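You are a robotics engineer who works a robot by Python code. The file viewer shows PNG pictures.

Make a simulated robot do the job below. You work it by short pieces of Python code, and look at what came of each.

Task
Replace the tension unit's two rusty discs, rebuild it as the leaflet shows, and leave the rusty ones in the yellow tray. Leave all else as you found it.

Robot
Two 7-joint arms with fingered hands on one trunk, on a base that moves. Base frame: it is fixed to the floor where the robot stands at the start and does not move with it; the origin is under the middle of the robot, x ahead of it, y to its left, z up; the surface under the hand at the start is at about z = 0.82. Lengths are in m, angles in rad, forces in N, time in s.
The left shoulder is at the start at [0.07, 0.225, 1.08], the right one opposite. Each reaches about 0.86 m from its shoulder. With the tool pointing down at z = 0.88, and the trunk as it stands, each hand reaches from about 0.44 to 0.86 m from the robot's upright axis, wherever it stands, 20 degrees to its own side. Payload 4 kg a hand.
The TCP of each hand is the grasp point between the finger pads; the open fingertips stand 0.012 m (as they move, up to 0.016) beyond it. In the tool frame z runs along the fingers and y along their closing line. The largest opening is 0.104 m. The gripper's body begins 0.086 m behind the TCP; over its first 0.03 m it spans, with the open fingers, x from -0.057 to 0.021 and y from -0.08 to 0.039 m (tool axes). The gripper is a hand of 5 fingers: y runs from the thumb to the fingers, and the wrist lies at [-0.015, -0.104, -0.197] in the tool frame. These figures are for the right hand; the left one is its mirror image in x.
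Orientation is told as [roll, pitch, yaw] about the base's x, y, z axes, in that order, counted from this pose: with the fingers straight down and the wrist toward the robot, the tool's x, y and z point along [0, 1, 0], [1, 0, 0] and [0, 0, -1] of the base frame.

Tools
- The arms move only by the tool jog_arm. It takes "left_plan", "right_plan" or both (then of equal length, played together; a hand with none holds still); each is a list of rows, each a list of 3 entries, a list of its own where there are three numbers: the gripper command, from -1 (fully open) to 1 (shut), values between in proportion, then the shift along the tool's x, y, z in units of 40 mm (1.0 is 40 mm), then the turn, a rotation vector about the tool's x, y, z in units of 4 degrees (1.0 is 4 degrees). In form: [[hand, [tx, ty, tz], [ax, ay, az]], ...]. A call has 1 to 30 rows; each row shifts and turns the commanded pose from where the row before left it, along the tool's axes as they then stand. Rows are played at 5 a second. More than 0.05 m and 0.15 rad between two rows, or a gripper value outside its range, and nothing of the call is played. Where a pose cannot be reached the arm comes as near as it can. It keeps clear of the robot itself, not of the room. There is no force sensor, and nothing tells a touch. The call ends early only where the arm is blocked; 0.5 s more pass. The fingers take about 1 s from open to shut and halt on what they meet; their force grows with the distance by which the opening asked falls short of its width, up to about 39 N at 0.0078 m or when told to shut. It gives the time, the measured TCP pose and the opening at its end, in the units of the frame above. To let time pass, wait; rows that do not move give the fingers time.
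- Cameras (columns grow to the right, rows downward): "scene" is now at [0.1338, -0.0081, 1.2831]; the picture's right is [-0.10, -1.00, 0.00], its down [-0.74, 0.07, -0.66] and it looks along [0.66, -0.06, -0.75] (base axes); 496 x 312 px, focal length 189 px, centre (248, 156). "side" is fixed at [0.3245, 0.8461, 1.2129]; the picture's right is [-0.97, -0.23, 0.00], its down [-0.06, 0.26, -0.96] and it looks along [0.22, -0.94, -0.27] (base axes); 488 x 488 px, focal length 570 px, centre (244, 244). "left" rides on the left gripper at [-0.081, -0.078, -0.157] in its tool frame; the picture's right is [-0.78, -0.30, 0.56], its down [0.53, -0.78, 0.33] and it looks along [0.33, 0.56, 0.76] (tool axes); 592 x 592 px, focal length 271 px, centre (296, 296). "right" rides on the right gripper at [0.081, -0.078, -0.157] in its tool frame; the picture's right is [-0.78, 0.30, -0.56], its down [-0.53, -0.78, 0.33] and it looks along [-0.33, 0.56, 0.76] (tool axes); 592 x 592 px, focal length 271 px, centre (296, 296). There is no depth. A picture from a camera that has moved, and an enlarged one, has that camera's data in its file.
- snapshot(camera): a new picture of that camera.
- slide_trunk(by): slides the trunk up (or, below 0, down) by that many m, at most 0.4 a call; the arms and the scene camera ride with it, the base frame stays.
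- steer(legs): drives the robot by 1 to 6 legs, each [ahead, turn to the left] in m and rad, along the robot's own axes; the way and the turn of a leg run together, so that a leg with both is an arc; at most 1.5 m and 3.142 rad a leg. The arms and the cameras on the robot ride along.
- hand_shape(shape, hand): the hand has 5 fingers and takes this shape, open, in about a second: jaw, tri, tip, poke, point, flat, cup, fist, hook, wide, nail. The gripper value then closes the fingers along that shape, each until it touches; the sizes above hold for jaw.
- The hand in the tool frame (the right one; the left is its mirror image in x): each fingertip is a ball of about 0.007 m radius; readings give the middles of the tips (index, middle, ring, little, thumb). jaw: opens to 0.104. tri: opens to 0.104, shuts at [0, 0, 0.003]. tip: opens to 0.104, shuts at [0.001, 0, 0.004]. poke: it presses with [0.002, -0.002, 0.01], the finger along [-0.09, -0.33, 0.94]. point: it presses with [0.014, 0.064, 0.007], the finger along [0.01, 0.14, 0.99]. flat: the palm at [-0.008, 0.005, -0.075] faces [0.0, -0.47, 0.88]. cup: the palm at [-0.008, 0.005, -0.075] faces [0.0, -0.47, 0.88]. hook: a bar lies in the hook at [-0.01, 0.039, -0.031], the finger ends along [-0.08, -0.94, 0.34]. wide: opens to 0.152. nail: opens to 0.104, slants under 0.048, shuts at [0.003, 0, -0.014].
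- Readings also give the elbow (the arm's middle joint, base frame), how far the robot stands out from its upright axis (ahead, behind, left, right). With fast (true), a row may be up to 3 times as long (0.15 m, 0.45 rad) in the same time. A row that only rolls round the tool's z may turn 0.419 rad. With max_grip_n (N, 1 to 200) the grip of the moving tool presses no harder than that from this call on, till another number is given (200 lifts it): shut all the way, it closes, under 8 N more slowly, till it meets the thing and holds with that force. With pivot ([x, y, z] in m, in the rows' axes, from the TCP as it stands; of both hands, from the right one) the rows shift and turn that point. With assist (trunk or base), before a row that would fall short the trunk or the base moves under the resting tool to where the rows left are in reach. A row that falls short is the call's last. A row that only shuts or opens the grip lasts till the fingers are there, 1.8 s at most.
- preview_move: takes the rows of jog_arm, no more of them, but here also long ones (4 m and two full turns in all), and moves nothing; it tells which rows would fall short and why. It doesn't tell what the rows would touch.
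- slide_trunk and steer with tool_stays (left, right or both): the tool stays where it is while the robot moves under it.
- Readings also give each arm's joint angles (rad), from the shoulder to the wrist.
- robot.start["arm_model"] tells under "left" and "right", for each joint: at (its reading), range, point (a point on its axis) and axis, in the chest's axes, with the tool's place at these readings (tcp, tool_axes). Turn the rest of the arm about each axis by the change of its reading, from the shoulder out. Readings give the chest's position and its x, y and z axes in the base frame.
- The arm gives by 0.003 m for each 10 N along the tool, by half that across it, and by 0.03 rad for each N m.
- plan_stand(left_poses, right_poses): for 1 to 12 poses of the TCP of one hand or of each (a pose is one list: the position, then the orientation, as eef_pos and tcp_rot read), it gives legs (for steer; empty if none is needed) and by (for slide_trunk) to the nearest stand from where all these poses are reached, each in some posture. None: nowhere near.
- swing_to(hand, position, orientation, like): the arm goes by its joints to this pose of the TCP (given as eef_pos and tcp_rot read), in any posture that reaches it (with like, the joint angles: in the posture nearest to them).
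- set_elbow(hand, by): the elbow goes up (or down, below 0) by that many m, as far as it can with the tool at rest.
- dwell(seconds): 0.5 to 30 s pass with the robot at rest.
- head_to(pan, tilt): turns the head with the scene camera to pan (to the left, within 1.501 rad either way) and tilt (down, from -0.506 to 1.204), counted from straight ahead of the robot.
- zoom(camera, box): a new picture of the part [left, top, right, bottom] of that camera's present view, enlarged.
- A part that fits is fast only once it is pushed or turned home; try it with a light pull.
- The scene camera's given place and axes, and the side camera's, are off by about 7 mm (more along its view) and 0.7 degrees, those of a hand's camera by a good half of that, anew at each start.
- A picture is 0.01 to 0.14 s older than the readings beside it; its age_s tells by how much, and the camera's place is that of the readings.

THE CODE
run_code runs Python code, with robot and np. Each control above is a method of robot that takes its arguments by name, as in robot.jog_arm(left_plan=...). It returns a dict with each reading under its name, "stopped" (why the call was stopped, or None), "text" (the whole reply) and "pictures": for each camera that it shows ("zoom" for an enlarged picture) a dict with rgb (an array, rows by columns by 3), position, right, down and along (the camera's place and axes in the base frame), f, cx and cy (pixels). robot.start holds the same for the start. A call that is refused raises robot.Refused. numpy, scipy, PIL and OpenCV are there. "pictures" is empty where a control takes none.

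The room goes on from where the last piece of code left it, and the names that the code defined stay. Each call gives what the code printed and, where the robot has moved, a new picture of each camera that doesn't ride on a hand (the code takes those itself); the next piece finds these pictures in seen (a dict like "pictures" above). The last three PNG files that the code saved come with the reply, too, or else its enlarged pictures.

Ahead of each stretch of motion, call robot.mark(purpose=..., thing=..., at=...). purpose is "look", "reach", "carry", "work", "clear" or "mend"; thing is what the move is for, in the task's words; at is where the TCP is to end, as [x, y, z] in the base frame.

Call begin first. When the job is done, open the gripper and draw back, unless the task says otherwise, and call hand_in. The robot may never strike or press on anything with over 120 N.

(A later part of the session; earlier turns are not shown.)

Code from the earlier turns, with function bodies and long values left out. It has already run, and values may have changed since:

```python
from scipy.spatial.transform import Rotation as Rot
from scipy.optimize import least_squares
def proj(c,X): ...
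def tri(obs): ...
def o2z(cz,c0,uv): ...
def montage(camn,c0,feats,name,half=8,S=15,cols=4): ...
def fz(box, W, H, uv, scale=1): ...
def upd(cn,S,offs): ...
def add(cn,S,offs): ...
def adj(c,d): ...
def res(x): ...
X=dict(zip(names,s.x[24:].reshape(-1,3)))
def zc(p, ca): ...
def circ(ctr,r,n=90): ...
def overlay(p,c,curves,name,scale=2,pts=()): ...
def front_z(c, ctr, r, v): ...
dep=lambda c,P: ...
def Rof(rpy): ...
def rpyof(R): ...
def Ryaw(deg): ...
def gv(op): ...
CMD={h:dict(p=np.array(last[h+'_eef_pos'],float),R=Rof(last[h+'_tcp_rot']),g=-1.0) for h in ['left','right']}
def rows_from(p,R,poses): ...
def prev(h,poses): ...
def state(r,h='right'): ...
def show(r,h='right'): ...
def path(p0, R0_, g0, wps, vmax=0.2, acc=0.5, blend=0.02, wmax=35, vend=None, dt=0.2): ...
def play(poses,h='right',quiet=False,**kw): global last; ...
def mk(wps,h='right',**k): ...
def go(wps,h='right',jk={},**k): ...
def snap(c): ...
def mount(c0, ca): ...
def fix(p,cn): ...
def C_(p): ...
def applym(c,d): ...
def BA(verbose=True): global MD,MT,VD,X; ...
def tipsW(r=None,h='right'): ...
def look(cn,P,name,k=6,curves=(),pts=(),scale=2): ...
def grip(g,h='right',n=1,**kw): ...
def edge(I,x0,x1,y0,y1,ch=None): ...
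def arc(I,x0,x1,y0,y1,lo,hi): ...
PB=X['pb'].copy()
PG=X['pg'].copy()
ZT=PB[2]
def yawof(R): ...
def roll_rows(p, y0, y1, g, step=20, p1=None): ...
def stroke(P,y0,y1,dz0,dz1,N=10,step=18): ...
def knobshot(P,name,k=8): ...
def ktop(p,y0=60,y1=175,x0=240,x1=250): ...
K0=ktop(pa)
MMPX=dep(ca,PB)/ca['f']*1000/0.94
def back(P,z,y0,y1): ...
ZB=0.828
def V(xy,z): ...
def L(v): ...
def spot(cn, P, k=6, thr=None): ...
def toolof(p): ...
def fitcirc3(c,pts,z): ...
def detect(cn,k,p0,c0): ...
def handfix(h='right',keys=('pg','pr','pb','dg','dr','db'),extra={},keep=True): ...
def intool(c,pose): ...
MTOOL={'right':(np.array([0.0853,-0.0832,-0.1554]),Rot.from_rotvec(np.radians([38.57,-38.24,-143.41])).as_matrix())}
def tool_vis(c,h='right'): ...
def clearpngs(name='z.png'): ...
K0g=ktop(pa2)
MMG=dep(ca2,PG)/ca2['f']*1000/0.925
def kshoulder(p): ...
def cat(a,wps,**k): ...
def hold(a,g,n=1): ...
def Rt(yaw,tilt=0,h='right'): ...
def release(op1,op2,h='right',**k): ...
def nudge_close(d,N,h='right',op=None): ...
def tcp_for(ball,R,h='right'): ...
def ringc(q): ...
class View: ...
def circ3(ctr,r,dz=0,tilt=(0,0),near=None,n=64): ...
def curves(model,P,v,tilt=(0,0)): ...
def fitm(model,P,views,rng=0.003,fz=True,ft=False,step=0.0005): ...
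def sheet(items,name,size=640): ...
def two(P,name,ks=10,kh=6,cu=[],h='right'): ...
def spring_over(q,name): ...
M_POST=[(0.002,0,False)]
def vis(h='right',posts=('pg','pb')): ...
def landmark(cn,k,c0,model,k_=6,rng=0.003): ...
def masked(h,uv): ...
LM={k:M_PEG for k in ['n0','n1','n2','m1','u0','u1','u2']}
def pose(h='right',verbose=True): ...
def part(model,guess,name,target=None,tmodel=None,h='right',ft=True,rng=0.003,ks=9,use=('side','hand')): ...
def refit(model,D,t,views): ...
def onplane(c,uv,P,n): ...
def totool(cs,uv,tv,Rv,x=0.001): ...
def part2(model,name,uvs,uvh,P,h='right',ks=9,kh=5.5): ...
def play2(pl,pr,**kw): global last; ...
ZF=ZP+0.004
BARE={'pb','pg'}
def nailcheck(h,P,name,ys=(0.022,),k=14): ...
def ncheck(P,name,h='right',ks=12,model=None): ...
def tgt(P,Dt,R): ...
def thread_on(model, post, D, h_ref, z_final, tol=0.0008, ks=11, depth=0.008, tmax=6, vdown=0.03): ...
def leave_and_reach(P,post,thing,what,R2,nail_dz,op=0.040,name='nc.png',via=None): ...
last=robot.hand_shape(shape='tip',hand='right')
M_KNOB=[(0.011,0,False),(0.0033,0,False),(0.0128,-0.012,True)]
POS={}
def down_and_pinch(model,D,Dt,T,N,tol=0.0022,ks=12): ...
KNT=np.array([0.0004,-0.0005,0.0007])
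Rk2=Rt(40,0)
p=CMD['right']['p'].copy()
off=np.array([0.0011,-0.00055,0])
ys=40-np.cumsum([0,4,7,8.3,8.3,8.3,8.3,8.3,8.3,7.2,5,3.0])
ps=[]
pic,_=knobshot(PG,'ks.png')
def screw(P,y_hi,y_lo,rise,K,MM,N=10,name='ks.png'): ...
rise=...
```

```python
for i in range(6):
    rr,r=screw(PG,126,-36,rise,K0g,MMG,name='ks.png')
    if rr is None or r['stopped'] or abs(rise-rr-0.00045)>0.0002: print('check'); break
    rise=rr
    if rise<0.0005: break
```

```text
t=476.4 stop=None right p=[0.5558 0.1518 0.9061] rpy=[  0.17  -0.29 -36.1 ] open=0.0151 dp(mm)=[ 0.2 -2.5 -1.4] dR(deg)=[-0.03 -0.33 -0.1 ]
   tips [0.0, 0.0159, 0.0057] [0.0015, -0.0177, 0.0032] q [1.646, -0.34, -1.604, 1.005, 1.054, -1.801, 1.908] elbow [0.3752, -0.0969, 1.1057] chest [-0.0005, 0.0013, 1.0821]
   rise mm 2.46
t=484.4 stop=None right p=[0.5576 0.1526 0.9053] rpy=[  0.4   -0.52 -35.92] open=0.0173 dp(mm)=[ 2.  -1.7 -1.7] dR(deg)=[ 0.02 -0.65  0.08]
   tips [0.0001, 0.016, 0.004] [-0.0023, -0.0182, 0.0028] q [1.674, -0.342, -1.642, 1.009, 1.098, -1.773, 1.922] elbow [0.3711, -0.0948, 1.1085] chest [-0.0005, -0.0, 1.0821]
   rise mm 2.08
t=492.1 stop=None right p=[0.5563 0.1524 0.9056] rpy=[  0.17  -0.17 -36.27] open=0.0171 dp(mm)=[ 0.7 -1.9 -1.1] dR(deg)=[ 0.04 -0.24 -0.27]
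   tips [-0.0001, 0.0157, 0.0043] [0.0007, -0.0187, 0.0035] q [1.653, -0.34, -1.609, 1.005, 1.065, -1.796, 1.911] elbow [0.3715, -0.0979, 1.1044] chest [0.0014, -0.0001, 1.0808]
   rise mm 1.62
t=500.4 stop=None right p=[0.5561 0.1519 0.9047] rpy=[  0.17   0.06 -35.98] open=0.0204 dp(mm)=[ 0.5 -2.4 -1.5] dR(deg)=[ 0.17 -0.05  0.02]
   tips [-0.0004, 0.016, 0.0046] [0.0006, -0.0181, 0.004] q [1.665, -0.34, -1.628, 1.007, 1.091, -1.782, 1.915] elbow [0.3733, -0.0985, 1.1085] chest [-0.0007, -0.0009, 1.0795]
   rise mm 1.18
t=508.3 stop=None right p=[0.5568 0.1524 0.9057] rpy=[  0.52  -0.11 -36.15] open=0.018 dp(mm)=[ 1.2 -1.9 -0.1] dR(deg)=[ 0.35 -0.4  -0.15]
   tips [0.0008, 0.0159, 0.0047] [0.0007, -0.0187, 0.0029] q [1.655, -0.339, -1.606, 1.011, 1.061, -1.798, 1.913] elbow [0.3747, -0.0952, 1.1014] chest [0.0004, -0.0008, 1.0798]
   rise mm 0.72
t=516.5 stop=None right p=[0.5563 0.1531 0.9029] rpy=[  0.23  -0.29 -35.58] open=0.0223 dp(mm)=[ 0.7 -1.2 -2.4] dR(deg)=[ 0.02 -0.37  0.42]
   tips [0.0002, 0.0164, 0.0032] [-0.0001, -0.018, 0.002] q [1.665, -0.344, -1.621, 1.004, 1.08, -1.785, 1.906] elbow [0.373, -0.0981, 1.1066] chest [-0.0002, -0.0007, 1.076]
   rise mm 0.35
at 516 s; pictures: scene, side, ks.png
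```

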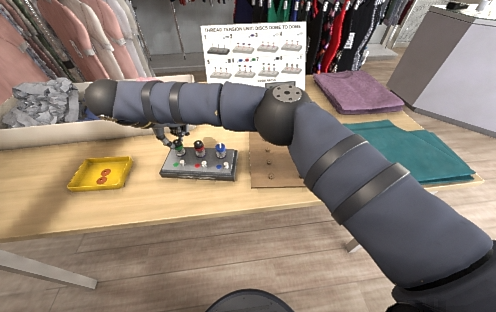

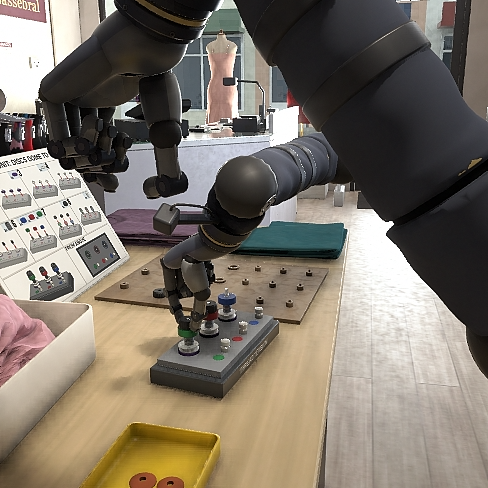

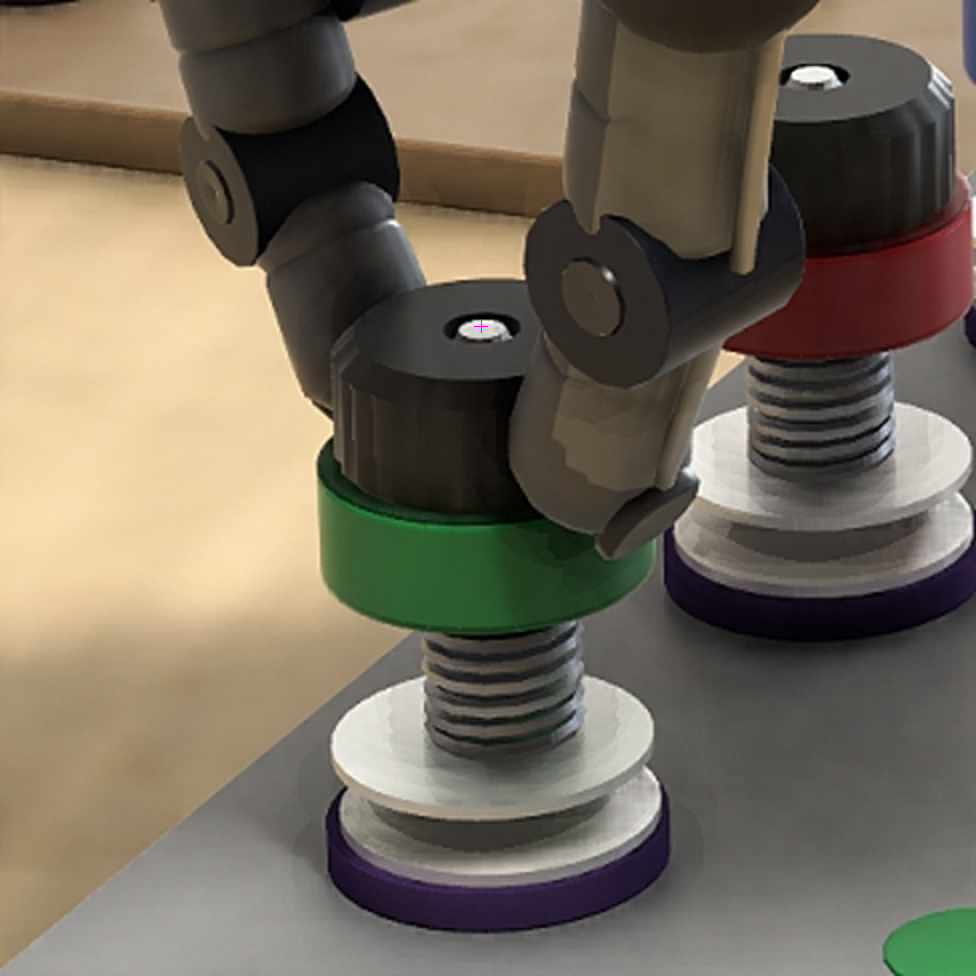

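```python
back(PG,ZT+rise,-36,126)
r=stroke(PG,126,-36,-0.0006,-0.0015,N=12,step=12)
pic,_=knobshot(PG,'ks.png'); print('rise',(K0g-ktop(pic))*MMG, r['right_fingertips'])
D,t,Dt=part(M_KNOB,V(PG,ZT),'pt.png',V(PG,ZT),tmodel=M_POST,h='right',rng=0.0018,ks=11)
```

```text
t=524.9 stop=None right p=[0.557  0.1543 0.9049] rpy=[  0.11  -0.52 -35.64] open=0.0157 dp(mm)=[ 1.4  0.  -0.2] dR(deg)=[-0.21 -0.49  0.36]
   tips [0.0024, 0.0114, 0.0036] [-0.0018, -0.0154, 0.0018] q [1.665, -0.344, -1.632, 1.007, 1.084, -1.782, 1.913] elbow [0.3741, -0.096, 1.1102] chest [0.0, 0.0004, 1.0803]
rise -0.11213973664953053 [[0.0024, 0.0114, 0.0036], [-0.0077, -0.0027, -0.0594], [-0.0254, -0.0032, -0.0661], [-0.0369, -0.0048, -0.0705], [-0.0018, -0.0154, 0.0018]]
pose {'dg': 0.04, 'f0': 0.05} vis-cmd [ 0.2  0.4 -0.5] read-cmd [ 1.4  0.  -0.2]
part [0.5555 0.1541 0.9054] tilt [-0.6 -0.7] score 0.66 in tool [-0.72  0.09 -0.84] vs target [-0.12 -0.19 -0.86]
at 525 s; pictures: scene, side, ks.png, pt.png
```

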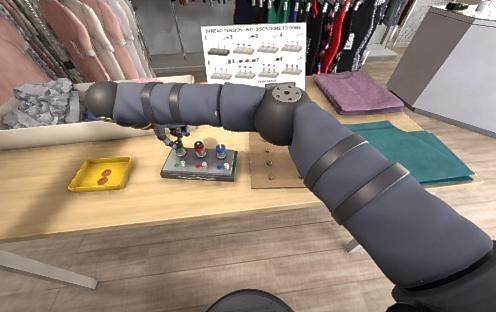

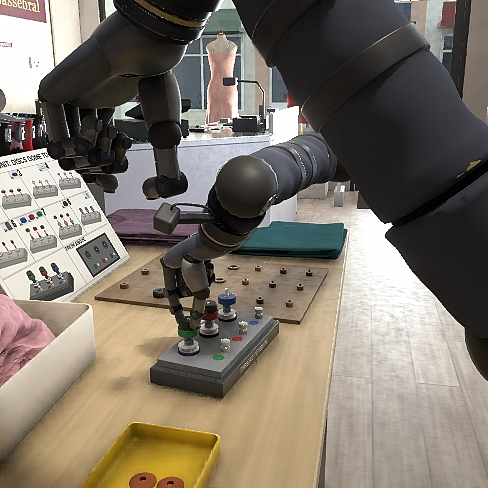

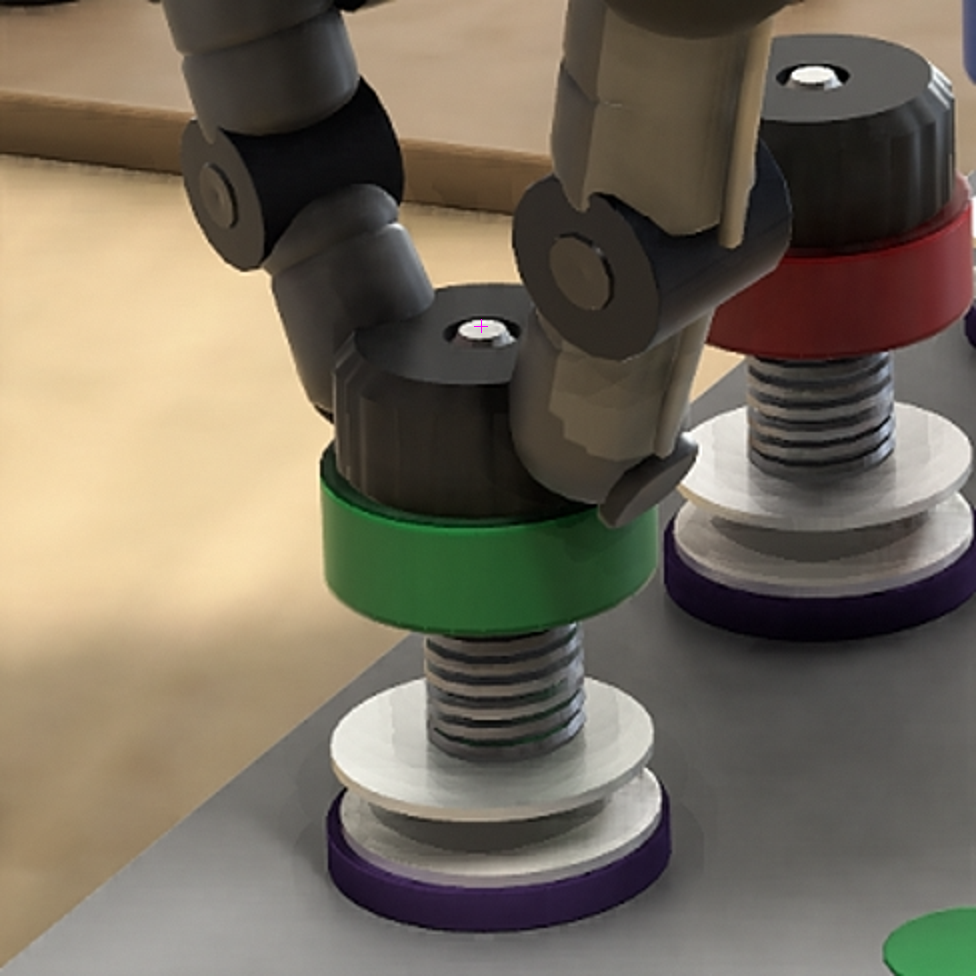

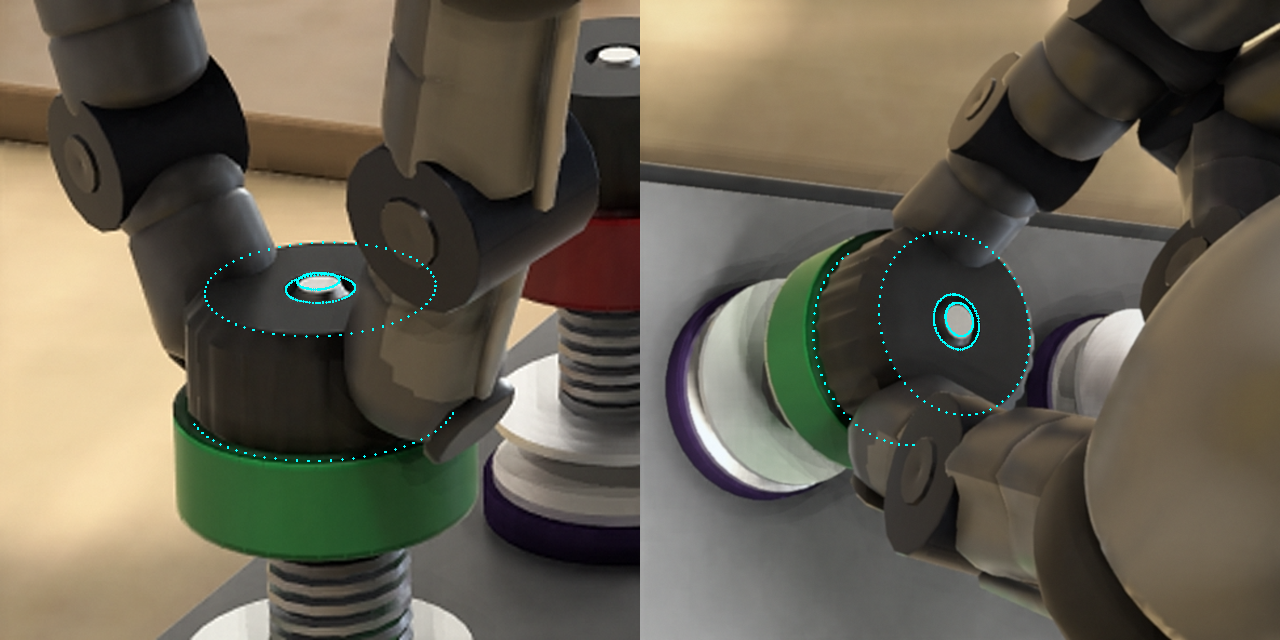

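```python
p=CMD['right']['p'].copy(); R=CMD['right']['R']
r=play([(p+[0,0,0.0015],R,1.0),(p+[0,0,0.003],R,1.0)])
pic,_=knobshot(PG,'ks.png'); print('rise',(K0g-ktop(pic))*MMG, r['right_fingertips'])
```

```text
t=525.8 stop=None right p=[0.5566 0.1542 0.9052] rpy=[ -0.17  -0.17 -35.64] open=0.0145 dp(mm)=[ 1.  -0.1 -2.9] dR(deg)=[-0.24 -0.04  0.36]
   tips [0.0019, 0.0134, 0.0046] [-0.0012, -0.0134, 0.0039] q [1.665, -0.347, -1.627, 0.997, 1.087, -1.785, 1.904] elbow [0.3735, -0.0936, 1.107] chest [0.0003, 0.0001, 1.0802]
rise -0.11497409726073243 [[0.0019, 0.0134, 0.0046], [-0.0077, -0.0027, -0.0594], [-0.0254, -0.0032, -0.0661], [-0.0369, -0.0048, -0.0705], [-0.0012, -0.0134, 0.0039]]
at 526 s; pictures: scene, side, ks.png
```

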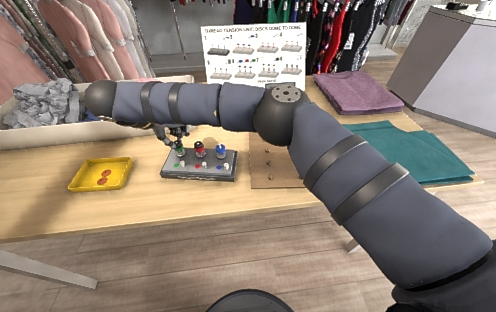

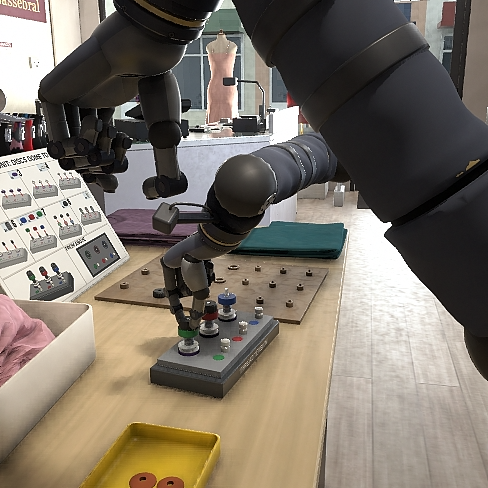

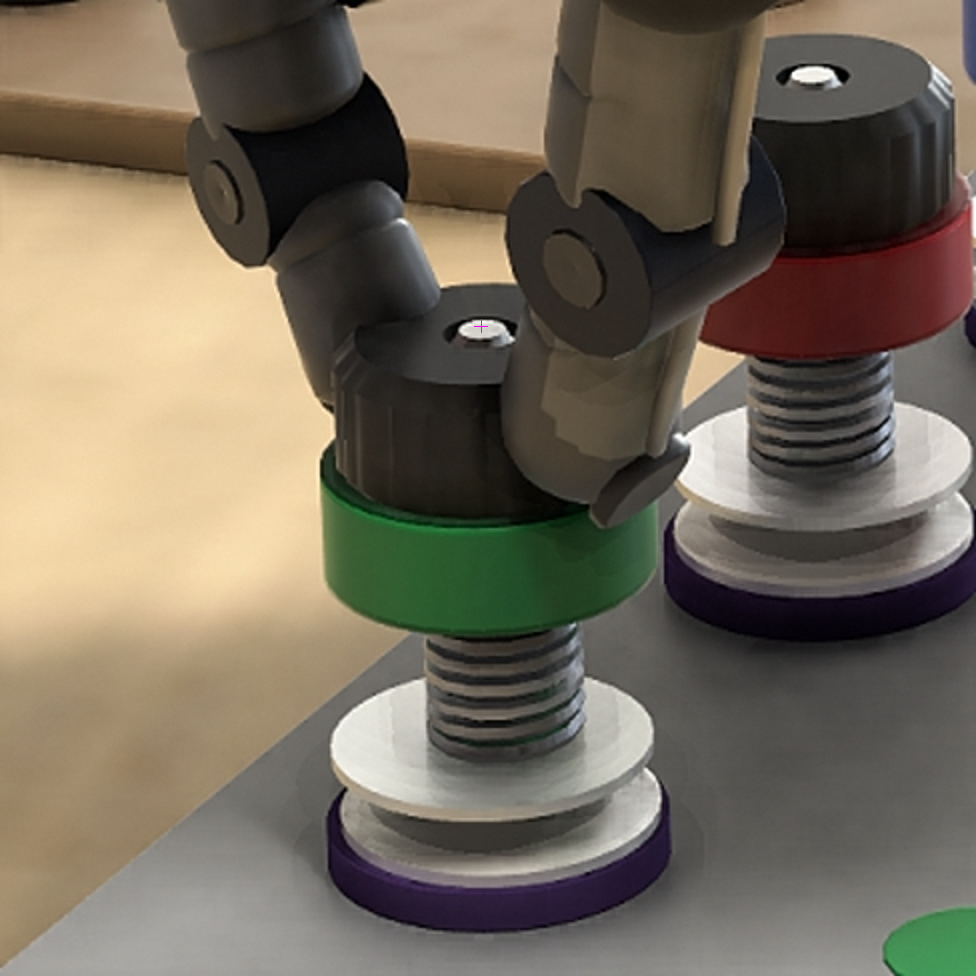

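```python
robot.mark(purpose="clear", thing="knob on the green post", at=[0.5556,0.1543,0.93])
p=CMD['right']['p'].copy(); R=CMD['right']['R']
play([(p-[0,0,0.002],R,gv(0.030)),(p-[0,0,0.002],R,gv(0.039))],quiet=True)
play(mk([(V(p,0.925),R,gv(0.039))],vmax=0.08),quiet=True)
Rk=Rt(45,0)
tp=tcp_for(V(POS['knobB'],ZB+0.0086),Rk)
robot.mark(purpose="reach", thing="knob for the blue post", at=[float(x) for x in tp])
err=np.array([-0.0002,0.0002,-0.0016])
ps=mk([(V(p+[0.012,-0.008,0],0.937),Rt(-31,0),gv(0.039)),(np.array([0.64,0.02,0.935]),Rt(15,0),gv(0.039)),(tp-err+[-0.012,0.018,0.055],Rk,gv(0.039)),(tp-err+[0,0,0.016],Rk,gv(0.039))],vmax=0.16,acc=0.3,wmax=38)
print(len(ps))
play(ps)
BARE.clear(); BARE.add('pb')
vs=View('side',V(PG,ZF+0.025),8); overlay(vs.p,vs.c,[],'nc.png',scale=1.6)
D,t,Dt=part(M_KNOB,POS['knobB'],'pt1.png',POS['knobB'],h='right',rng=0.003,ks=12,ft=False)
```

```text
15
t=531.2 stop=None right p=[ 0.7025 -0.111   0.8575] rpy=[ 0.    0.11 45.09] open=0.0399 dp(mm)=[-0.   1.2 -0.4] dR(deg)=[-0.08  0.08  0.09]
   tips [0.0003, 0.027, 0.0041] [0.0006, -0.0283, 0.0027] q [1.456, 0.459, -1.428, 1.065, 1.574, -0.97, -0.23] elbow [0.3749, -0.3527, 1.0461] chest [0.0002, 0.0005, 1.0799]
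pose {} vis-cmd [ 0.5  1.7 -1.2] read-cmd [-0.   1.2 -0.4]
part [ 0.7003 -0.1115  0.8401] tilt [0. 0.] score 0.65 in tool [ 1.16 -2.63 16.62] vs target [-1.45 -0.11  0.12]
at 531 s; pictures: scene, side, nc.png, pt1.png
```

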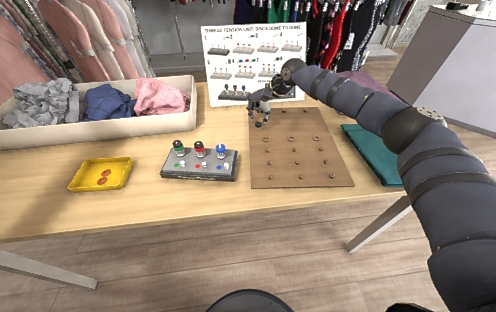

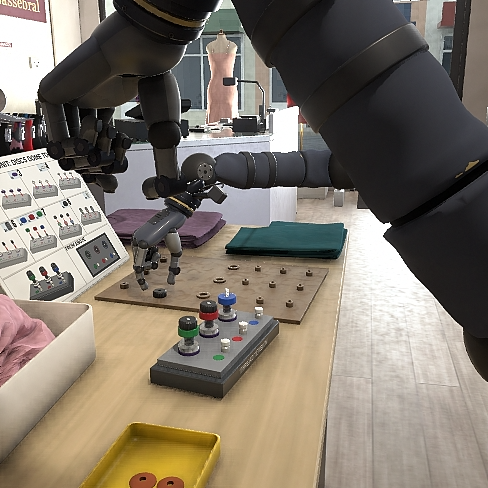

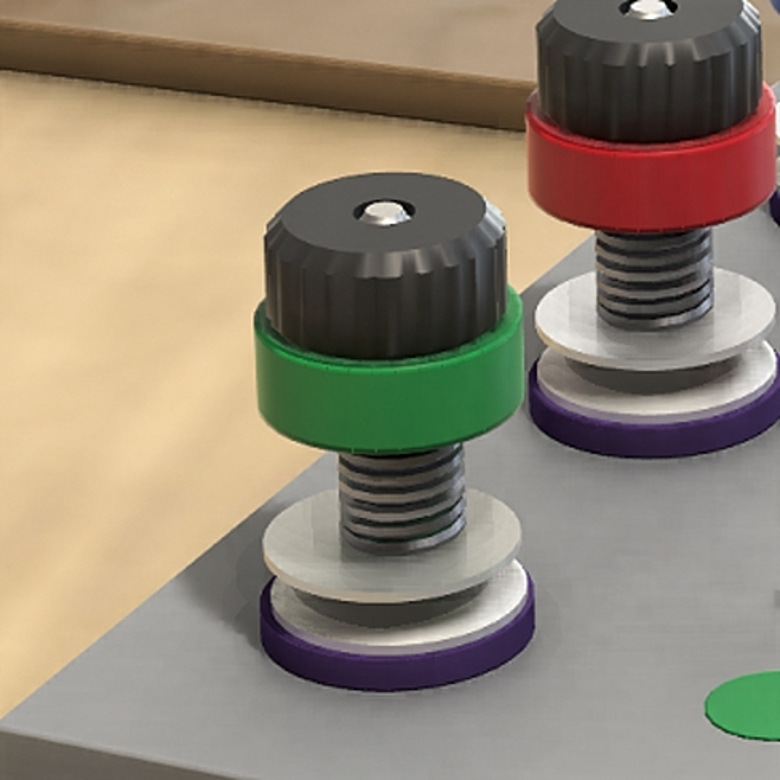

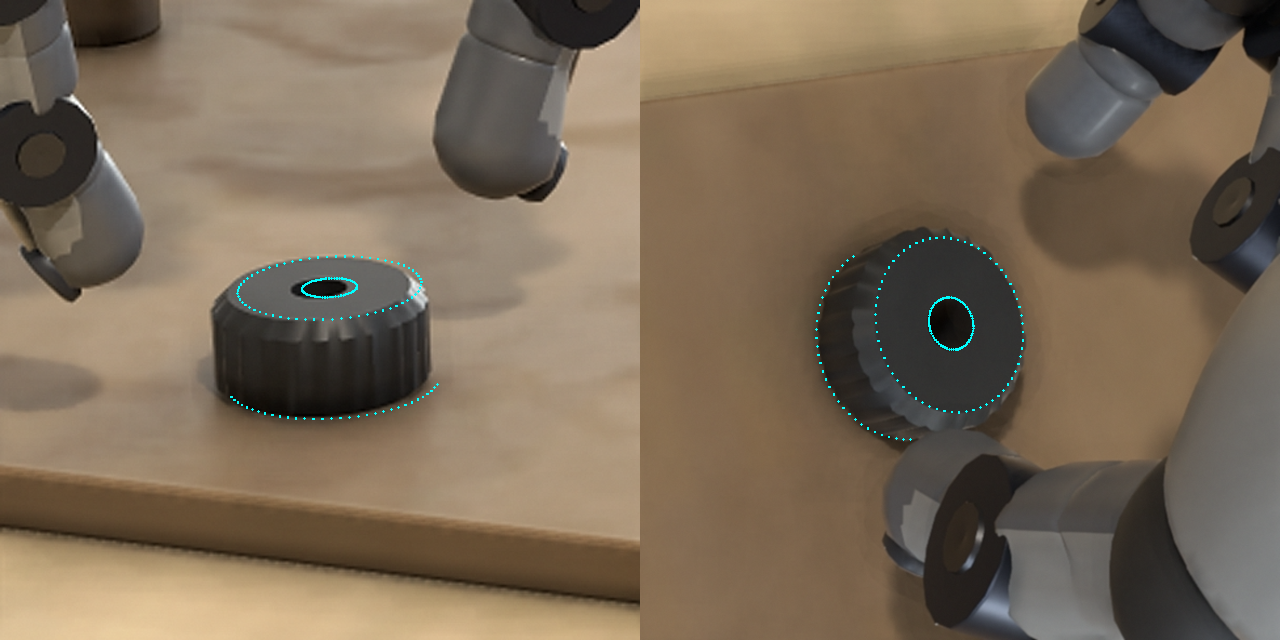

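```python
mv=Rk@(Dt-KNT); p=CMD['right']['p'].copy()
go([(p+mv*[1,1,0.3],Rk,None),(p+mv,Rk,None)],vmax=0.03)
D,t,Dt=part(M_KNOB,POS['knobB'],'pt0.png',D,h='right',rng=0.0018,ks=12,ft=False)
print(Rk@(Dt-KNT)*1000)
```

```text
t=532.5 stop=None right p=[ 0.7002 -0.1139  0.841 ] rpy=[ 0.    0.11 45.09] open=0.0399 dp(mm)=[-0.3 -0.8 -1. ] dR(deg)=[-0.08  0.08  0.09]
   tips [0.0003, 0.027, 0.0041] [0.0006, -0.0283, 0.0027] q [1.428, 0.466, -1.429, 1.075, 1.559, -0.946, -0.229] elbow [0.3735, -0.3579, 1.0401] chest [0.0001, 0.0006, 1.0799]
pose {} vis-cmd [ 1.6  1.6 -0.4] read-cmd [-0.3 -0.8 -1. ]
part [ 0.7028 -0.1119  0.8399] tilt [0. 0.] score 0.71 in tool [-0.72  0.23  1.66] vs target [ 2.44 -0.38 -0.22]
[ 1.30538471 -0.27561605 -0.95623193]
at 532 s; pictures: scene, side, pt0.png
```

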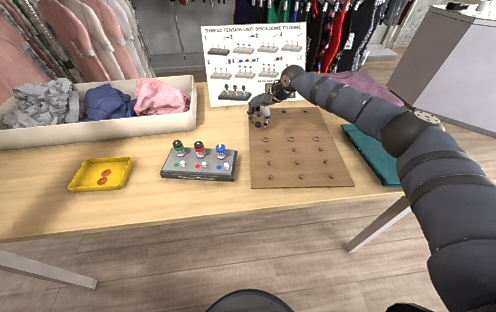

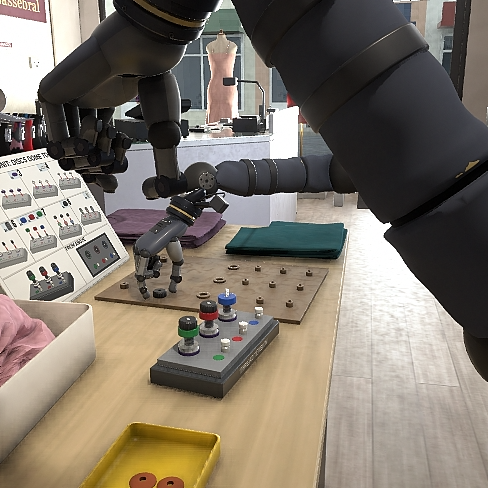

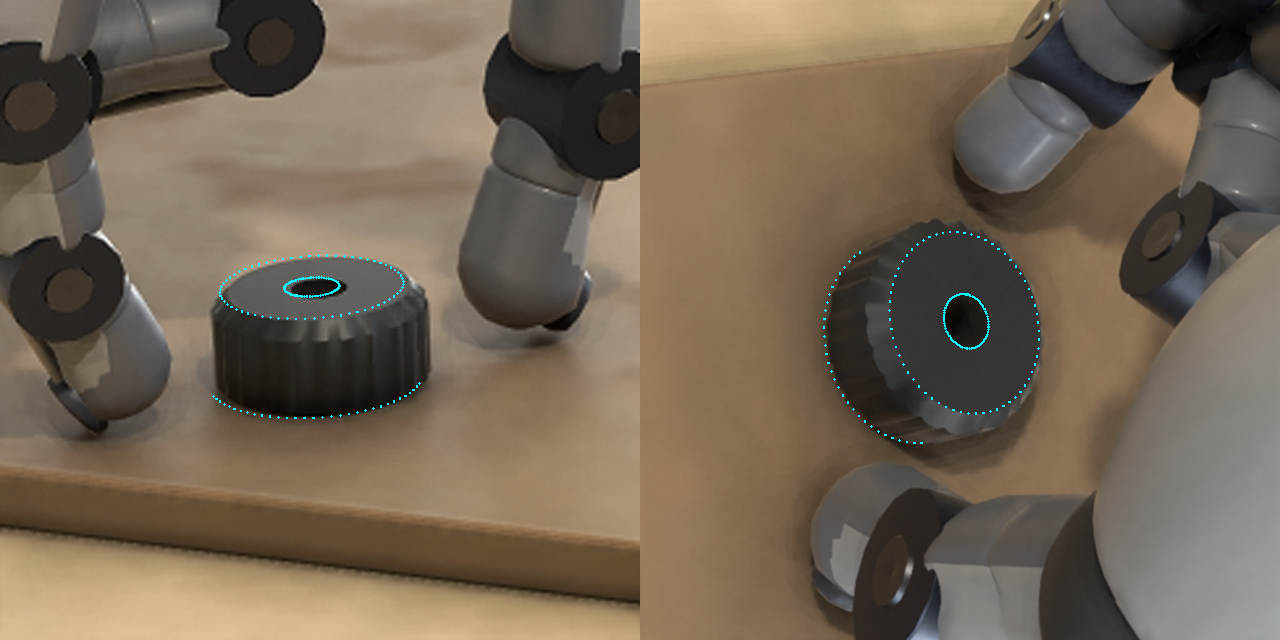

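```python
nudge_close([0.0002,-0.0002,0.0005],8,'right')
D,t,Dt=part(M_KNOB,POS['knobB'],'pt.png',D,h='right',rng=0.0018,ks=12,ft=True)
Rb=Rt(160,0)
p=CMD['right']['p'].copy()
hov=tgt(V(PB,ZT+0.012+0.004),np.array([0.0005,-0.0007,0.0005]),Rb)-np.array([0.0,0.0004,-0.001])
wpsB=[(p+[0.0,0.0,0.04],Rk,1.0),(np.array([0.63,-0.055,0.93]),Rt(90,0),1.0),(V(hov[:2]+[0.008,-0.006],0.944),Rt(152,0),1.0),(hov+[0,0,0.010],Rb,1.0),(hov,Rb,1.0)]
ps=mk(wpsB,vmax=0.12,acc=0.3,wmax=38); print(len(ps)); print(prev('right',ps))
```

```text
t=533.9 stop=None right p=[ 0.7013 -0.1119  0.8407] rpy=[ 0.    0.11 45.09] open=0.0207 dp(mm)=[ 0.6  1.4 -1.8] dR(deg)=[-0.08  0.08  0.09]
   tips [0.0007, 0.0149, 0.0041] [-0.0003, -0.0188, 0.0039] q [1.429, 0.464, -1.429, 1.073, 1.559, -0.948, -0.229] elbow [0.3697, -0.3549, 1.0401] chest [0.0001, 0.0005, 1.0799]
pose {} vis-cmd [ 1.8  1.5 -0.9] read-cmd [ 0.6  1.4 -1.8]
part [ 0.7017 -0.1122  0.84  ] tilt [ 1.  -1.4] score 0.79 in tool [ 0.28 -0.8   1.65] vs target [-1.06 -0.3   0.08]
20
every row is in reach
right fingertips at the last pose, as now bent (base frame): [[0.519, 0.032, 0.918], [0.54, 0.035, 0.972], [0.548, 0.049, 0.98], [0.553, 0.059, 0.986], [0.551, 0.022, 0.919]]
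at 534 s; pictures: scene, side, pt.png
```

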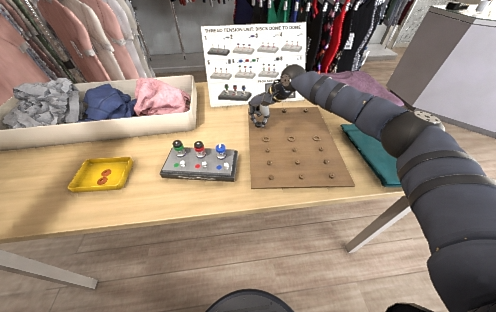

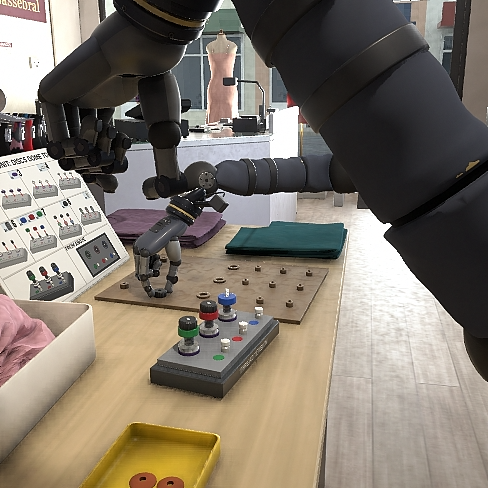

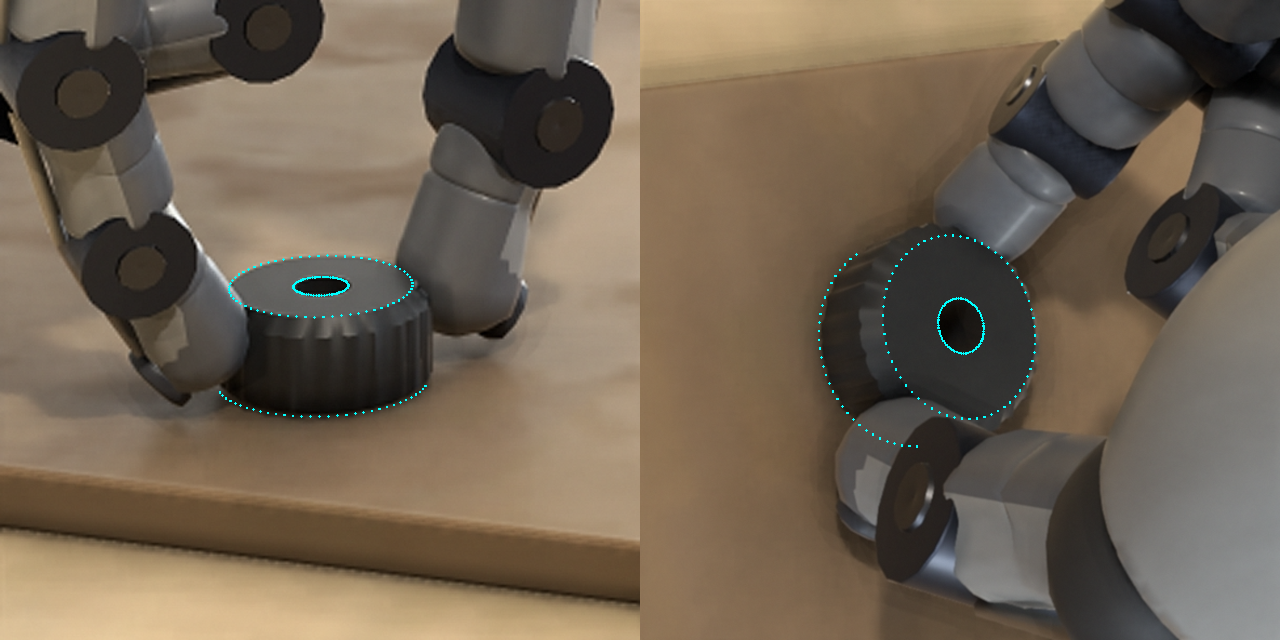

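```python
robot.mark(purpose="carry", thing="knob onto the blue post", at=[0.533,0.028,0.911])
p=CMD['right']['p'].copy()
r=play(mk([(p+[0.0,0.0,0.008],Rk,1.0)],vmax=0.03),quiet=True); print(r['right_opening'],r['right_fingertips'][0],r['right_fingertips'][4])
if r['right_opening']>0.015:
    play(mk(wpsB,vmax=0.12,acc=0.3,wmax=38))
    BARE.clear()
    D,t,Dt=part(M_KNOB,V(PB,ZT+0.016),'pt.png',V(PB,ZT),tmodel=M_POST,h='right',rng=0.003,ks=11)
```

```text
0.019 [0.0004, 0.0152, 0.004] [-0.0008, -0.018, 0.0031]
t=539.0 stop=None right p=[0.5324 0.0282 0.9221] rpy=[1.1000e-01 2.9000e-01 1.6003e+02] open=0.019 dp(mm)=[-0.2 -0.  -1.6] dR(deg)=[-0.21 -0.23  0.03]
   tips [0.0004, 0.0152, 0.004] [0.0007, -0.0183, 0.0036] q [1.607, -0.04, -1.468, 0.724, 2.126, -1.918, -1.89] elbow [0.3979, -0.1918, 1.0886] chest [-0.0001, 0.0009, 1.0774]
pose {'n0': 0.03} vis-cmd [ 1.5  1.1 -1.6] read-cmd [-0.2 -0.  -1.6]
part [0.5339 0.0285 0.9204] tilt [-0.4  1. ] score 0.76 in tool [ 0.86 -0.13  1.68] vs target [ 0.84  0.6  14.19]
at 539 s; pictures: scene, side, pt.png
```

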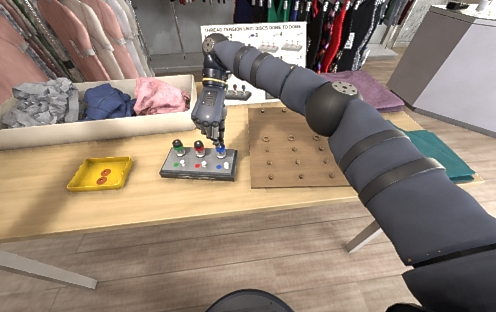

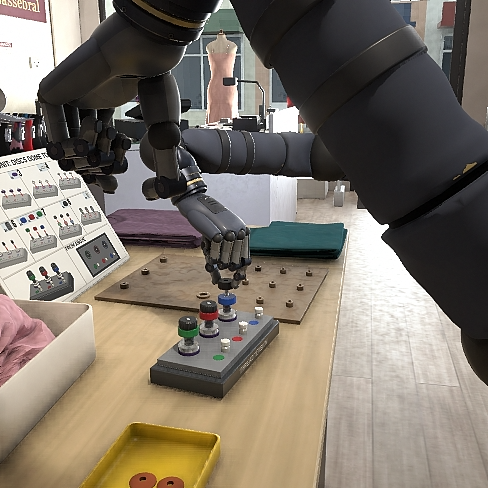

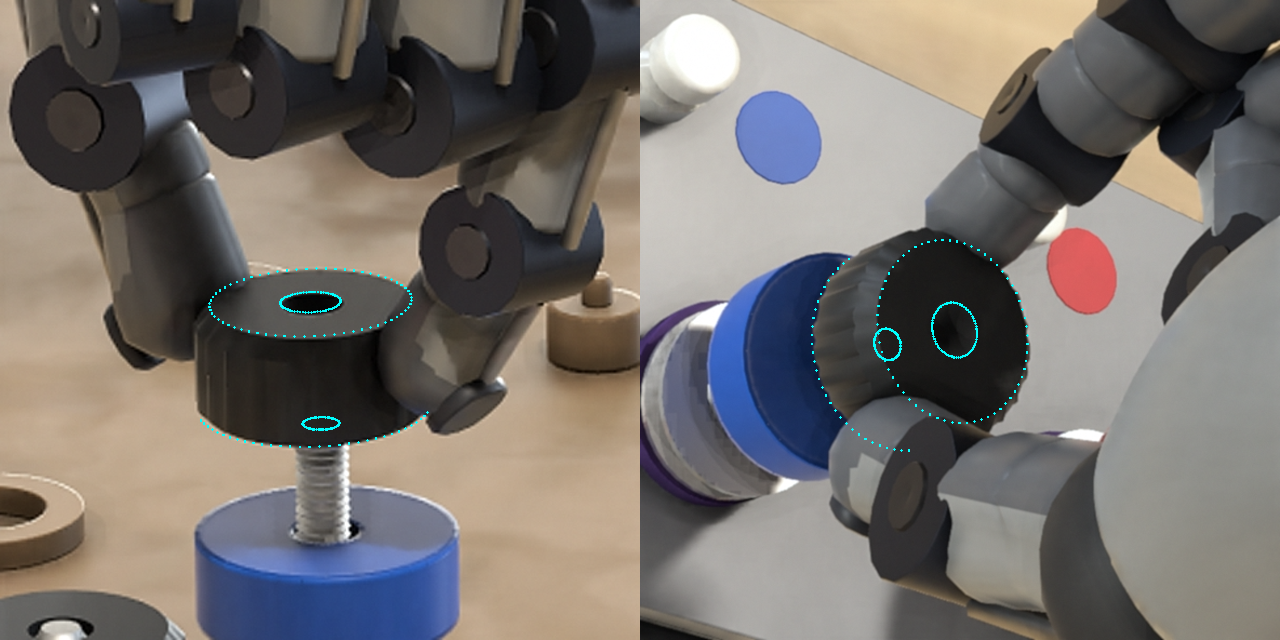

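```python
_masked=masked
def masked_dots(h,uv):
    c0=fix(snap(h),h) if False else None
    return _masked(h,uv) and not any(np.linalg.norm(np.asarray(uv)-u)<1e-6 for u in FORCE_UV)
def pose(h='right',verbose=True):
    p0=snap(h); c0=fix(p0,h); obs={}; w={}
    for k in ['dg','dr','db','pr']:
        if dep(c0,X[k])>0.05 and (k in FORCE or not masked(h,proj(c0,X[k]))):
            o=detect(h,k,p0,c0)
            if o is not None: obs[k]=o
    for k,m in list(LM.items())+[(k,[(0.002,0,False),(0.003,-0.0012,True)]) for k in BARE]:
        if dep(c0,X[k])>0.05 and not masked(h,proj(c0,X[k])):
            o=landmark(h,k,c0,m,rng=0.0024)
            if o and o[1]>0.42: obs[k]=o[0]
    def res(d):
        c=adj(c0,d); return np.r_[np.concatenate([(proj(c,X[k])-obs[k])/0.2 for k in obs]+[[]]),d[:3]/0.001,d[3:]/0.0025]
    s=least_squares(res,np.zeros(6),x_scale=0.001,loss='soft_l1'); c=adj(c0,s.x)
    tv,Rv=tool_vis(c,h) if h in MTOOL else state(last,h)
    if verbose: print('pose',{k:round(float(np.linalg.norm(proj(c,X[k])-obs[k])),2) for k in obs},'vis-cmd',np.round((tv-CMD[h]['p'])*1000,1),'read-cmd',np.round((state(last,h)[0]-CMD[h]['p'])*1000,1))
    return c,tv,Rv
FORCE={'db','dr'}
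D,t,Dt=part(M_KNOB,D,'pt.png',V(PB,ZT),tmodel=M_POST,h='right',rng=0.0018,ks=11)
```

```text
pose {'dr': 0.03, 'db': 0.03, 'n0': 0.02} vis-cmd [ 1.2  1.  -2.5] read-cmd [-0.2 -0.  -1.6]
part [0.5338 0.028  0.9202] tilt [-0.4  1.3] score 0.77 in tool [ 1.22 -0.44  1.  ] vs target [ 0.71  0.05 13.99]
at 539 s; pictures: pt.png
```

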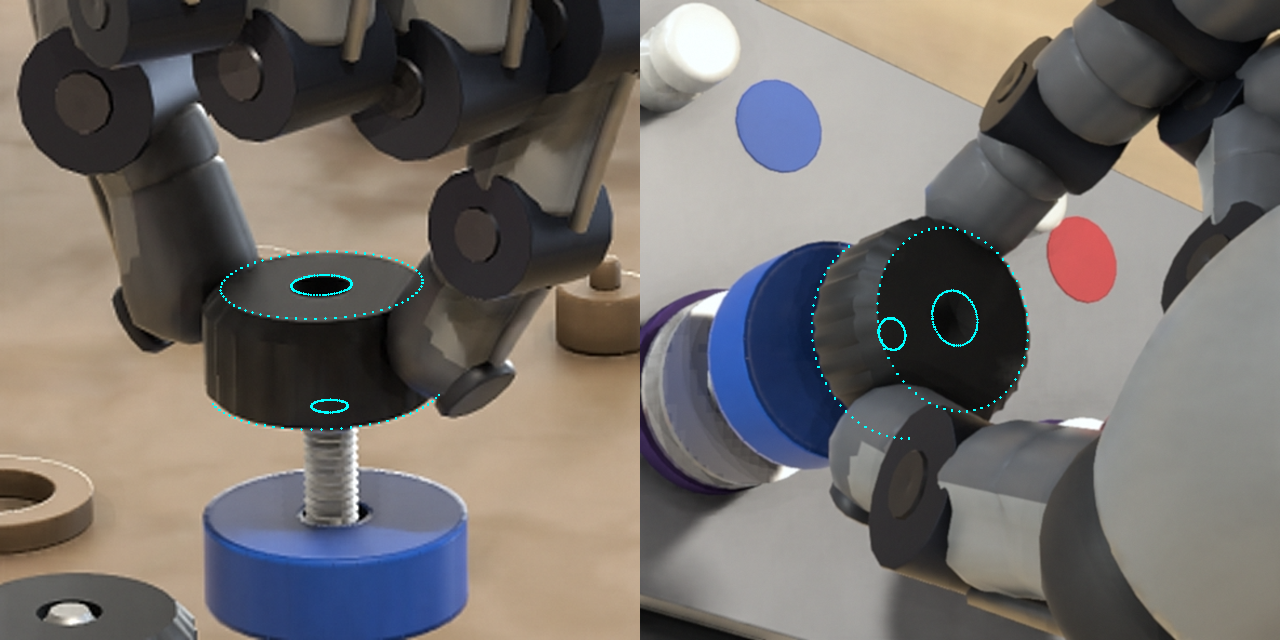

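```python
p=CMD['right']['p'].copy()
go([(p+[-0.0005,0.0,-0.0012],Rb,1.0),(p+[-0.0005,0.0,-0.0104],Rb,1.0)],vmax=0.010)
D,t,Dt=part(M_KNOB,V(PB,ZT+0.004),'pt.png',V(PB,ZT),tmodel=M_POST,h='right',rng=0.0024,ks=11)
pic,_=knobshot(PB,'ks.png')
try: print('rise',(K0-ktop(pic))*MMPX)
except Exception as e: print(e)
```

```text
t=540.6 stop=None right p=[0.5332 0.0282 0.9127] rpy=[1.1000e-01 2.9000e-01 1.5991e+02] open=0.019 dp(mm)=[ 1.1 -0.  -0.6] dR(deg)=[-0.21 -0.23 -0.09]
   tips [0.0004, 0.0152, 0.004] [0.0007, -0.0183, 0.0036] q [1.613, -0.033, -1.534, 0.735, 2.175, -1.881, -1.908] elbow [0.4, -0.192, 1.0929] chest [-0.0007, 0.0009, 1.0774]
pose {'dr': 0.03, 'db': 0.04, 'n0': 0.05} vis-cmd [ 1.   1.7 -1.8] read-cmd [ 1.1 -0.  -0.6]
part [0.5332 0.0283 0.9107] tilt [-0.5  1.3] score 0.76 in tool [ 1.51 -0.69  0.75] vs target [0.14 0.34 4.51]
rise 4.85753952294777
at 541 s; pictures: scene, side, pt.png, ks.png
```

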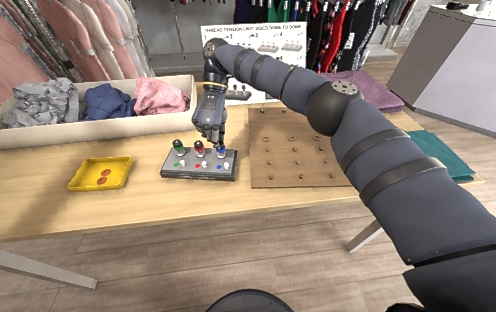

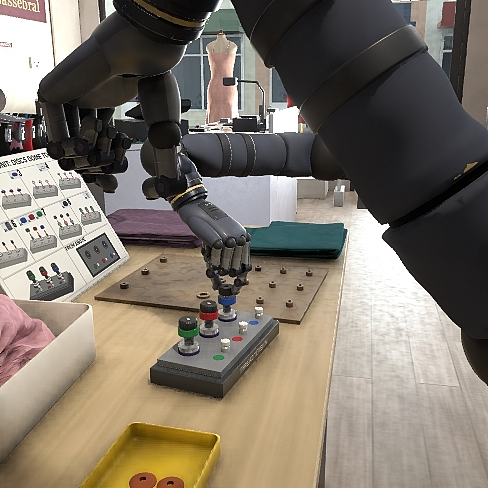

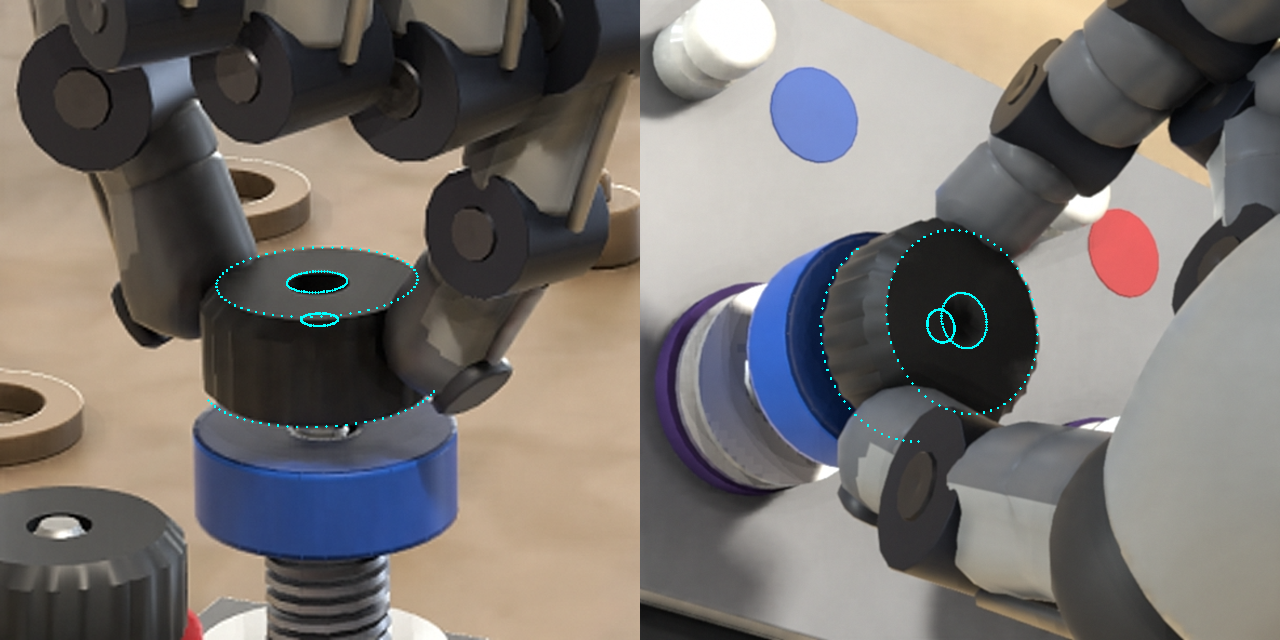

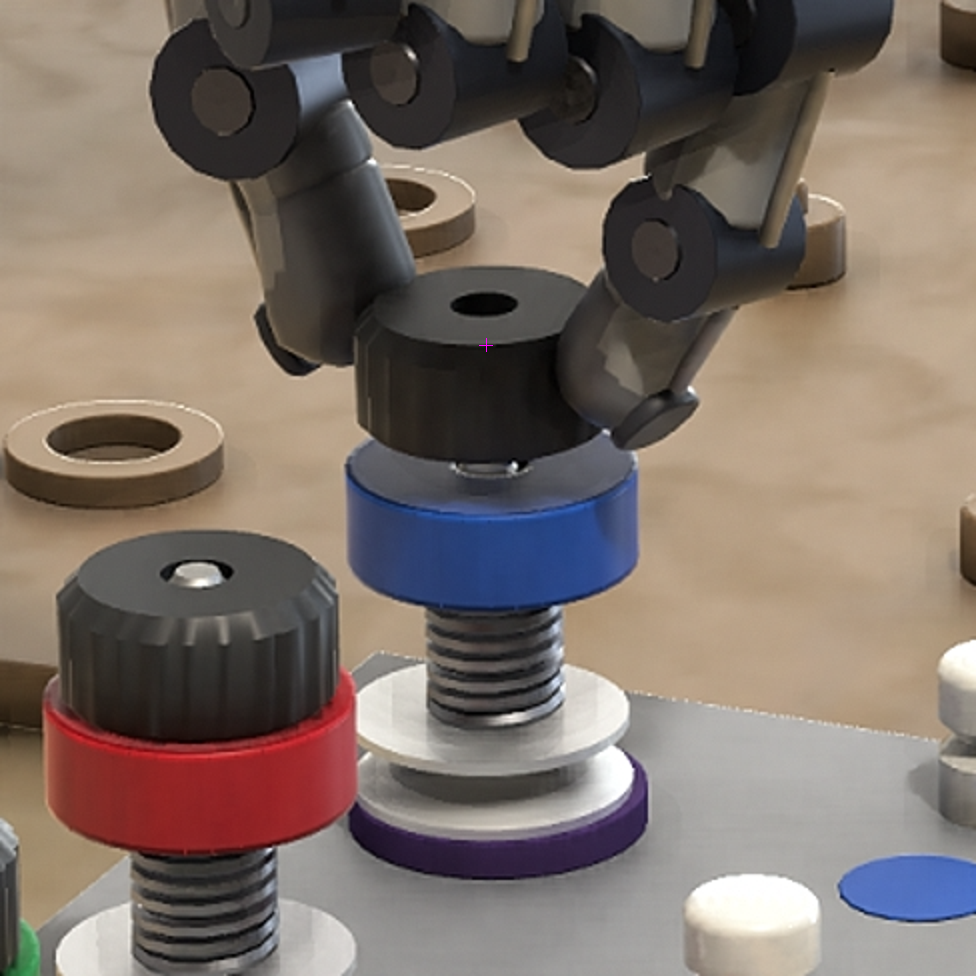

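```python
robot.mark(purpose="work", thing="screw the knob down on the blue post", at=[0.5331,0.0279,0.905])
p=CMD['right']['p'].copy()
off=np.array([0.0012,-0.00055,0])
st=[0,4,7]+[8.36]*25+[6.5,3.5]; ys=160-np.cumsum(st); print(len(ys),ys[-1])
ps=[]
for y in ys:
    u=(160-y)/230
    e=np.array([np.interp(y,[-70,40,160],[0.0,0.0012,0.001]),np.interp(y,[-70,40,160],[0.0007,0.0011,0.0014]),0])
    ps.append((V(PB,p[2]-0.0019-0.0023*u)-Ryaw(y)@off-e,Ryaw(y),1.0))
r=play(ps)
rise=0.00336
if not r['stopped']:
    back(PB,ZT+rise,ys[-1],160)
    pic,_=knobshot(PB,'ks.png'); print('rise',(K0-ktop(pic))*MMPX); show(last)
```

```text
30 -70.00000000000011
t=546.9 stop=None right p=[0.5337 0.0261 0.9078] rpy=[  0.29  -0.17 -69.84] open=0.0209 dp(mm)=[ 1.6 -0.2 -1.3] dR(deg)=[-0.06 -0.33  0.16]
   tips [-0.0004, 0.0158, 0.0037] [0.0009, -0.018, 0.0024] q [1.766, -0.089, -1.74, 1.276, 1.436, -1.986, 2.498] elbow [0.3901, -0.1764, 1.1378] chest [-0.0005, -0.0003, 1.0777]
rise 3.3512168867654304
t=551.1 stop=None right p=[0.5336 0.0276 0.9069] rpy=[-2.3000e-01 -6.0000e-02  1.5991e+02] open=0.0379 dp(mm)=[ 0.5 -0.3 -2.7] dR(deg)=[ 0.23 -0.02 -0.09]
   tips [-0.0002, 0.0257, 0.0044] [0.0006, -0.0267, 0.0026] q [1.6, -0.031, -1.534, 0.731, 2.168, -1.876, -1.922] elbow [0.4004, -0.1954, 1.091] chest [0.0004, 0.0007, 1.0791]
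at 551 s; pictures: scene, side, ks.png
```

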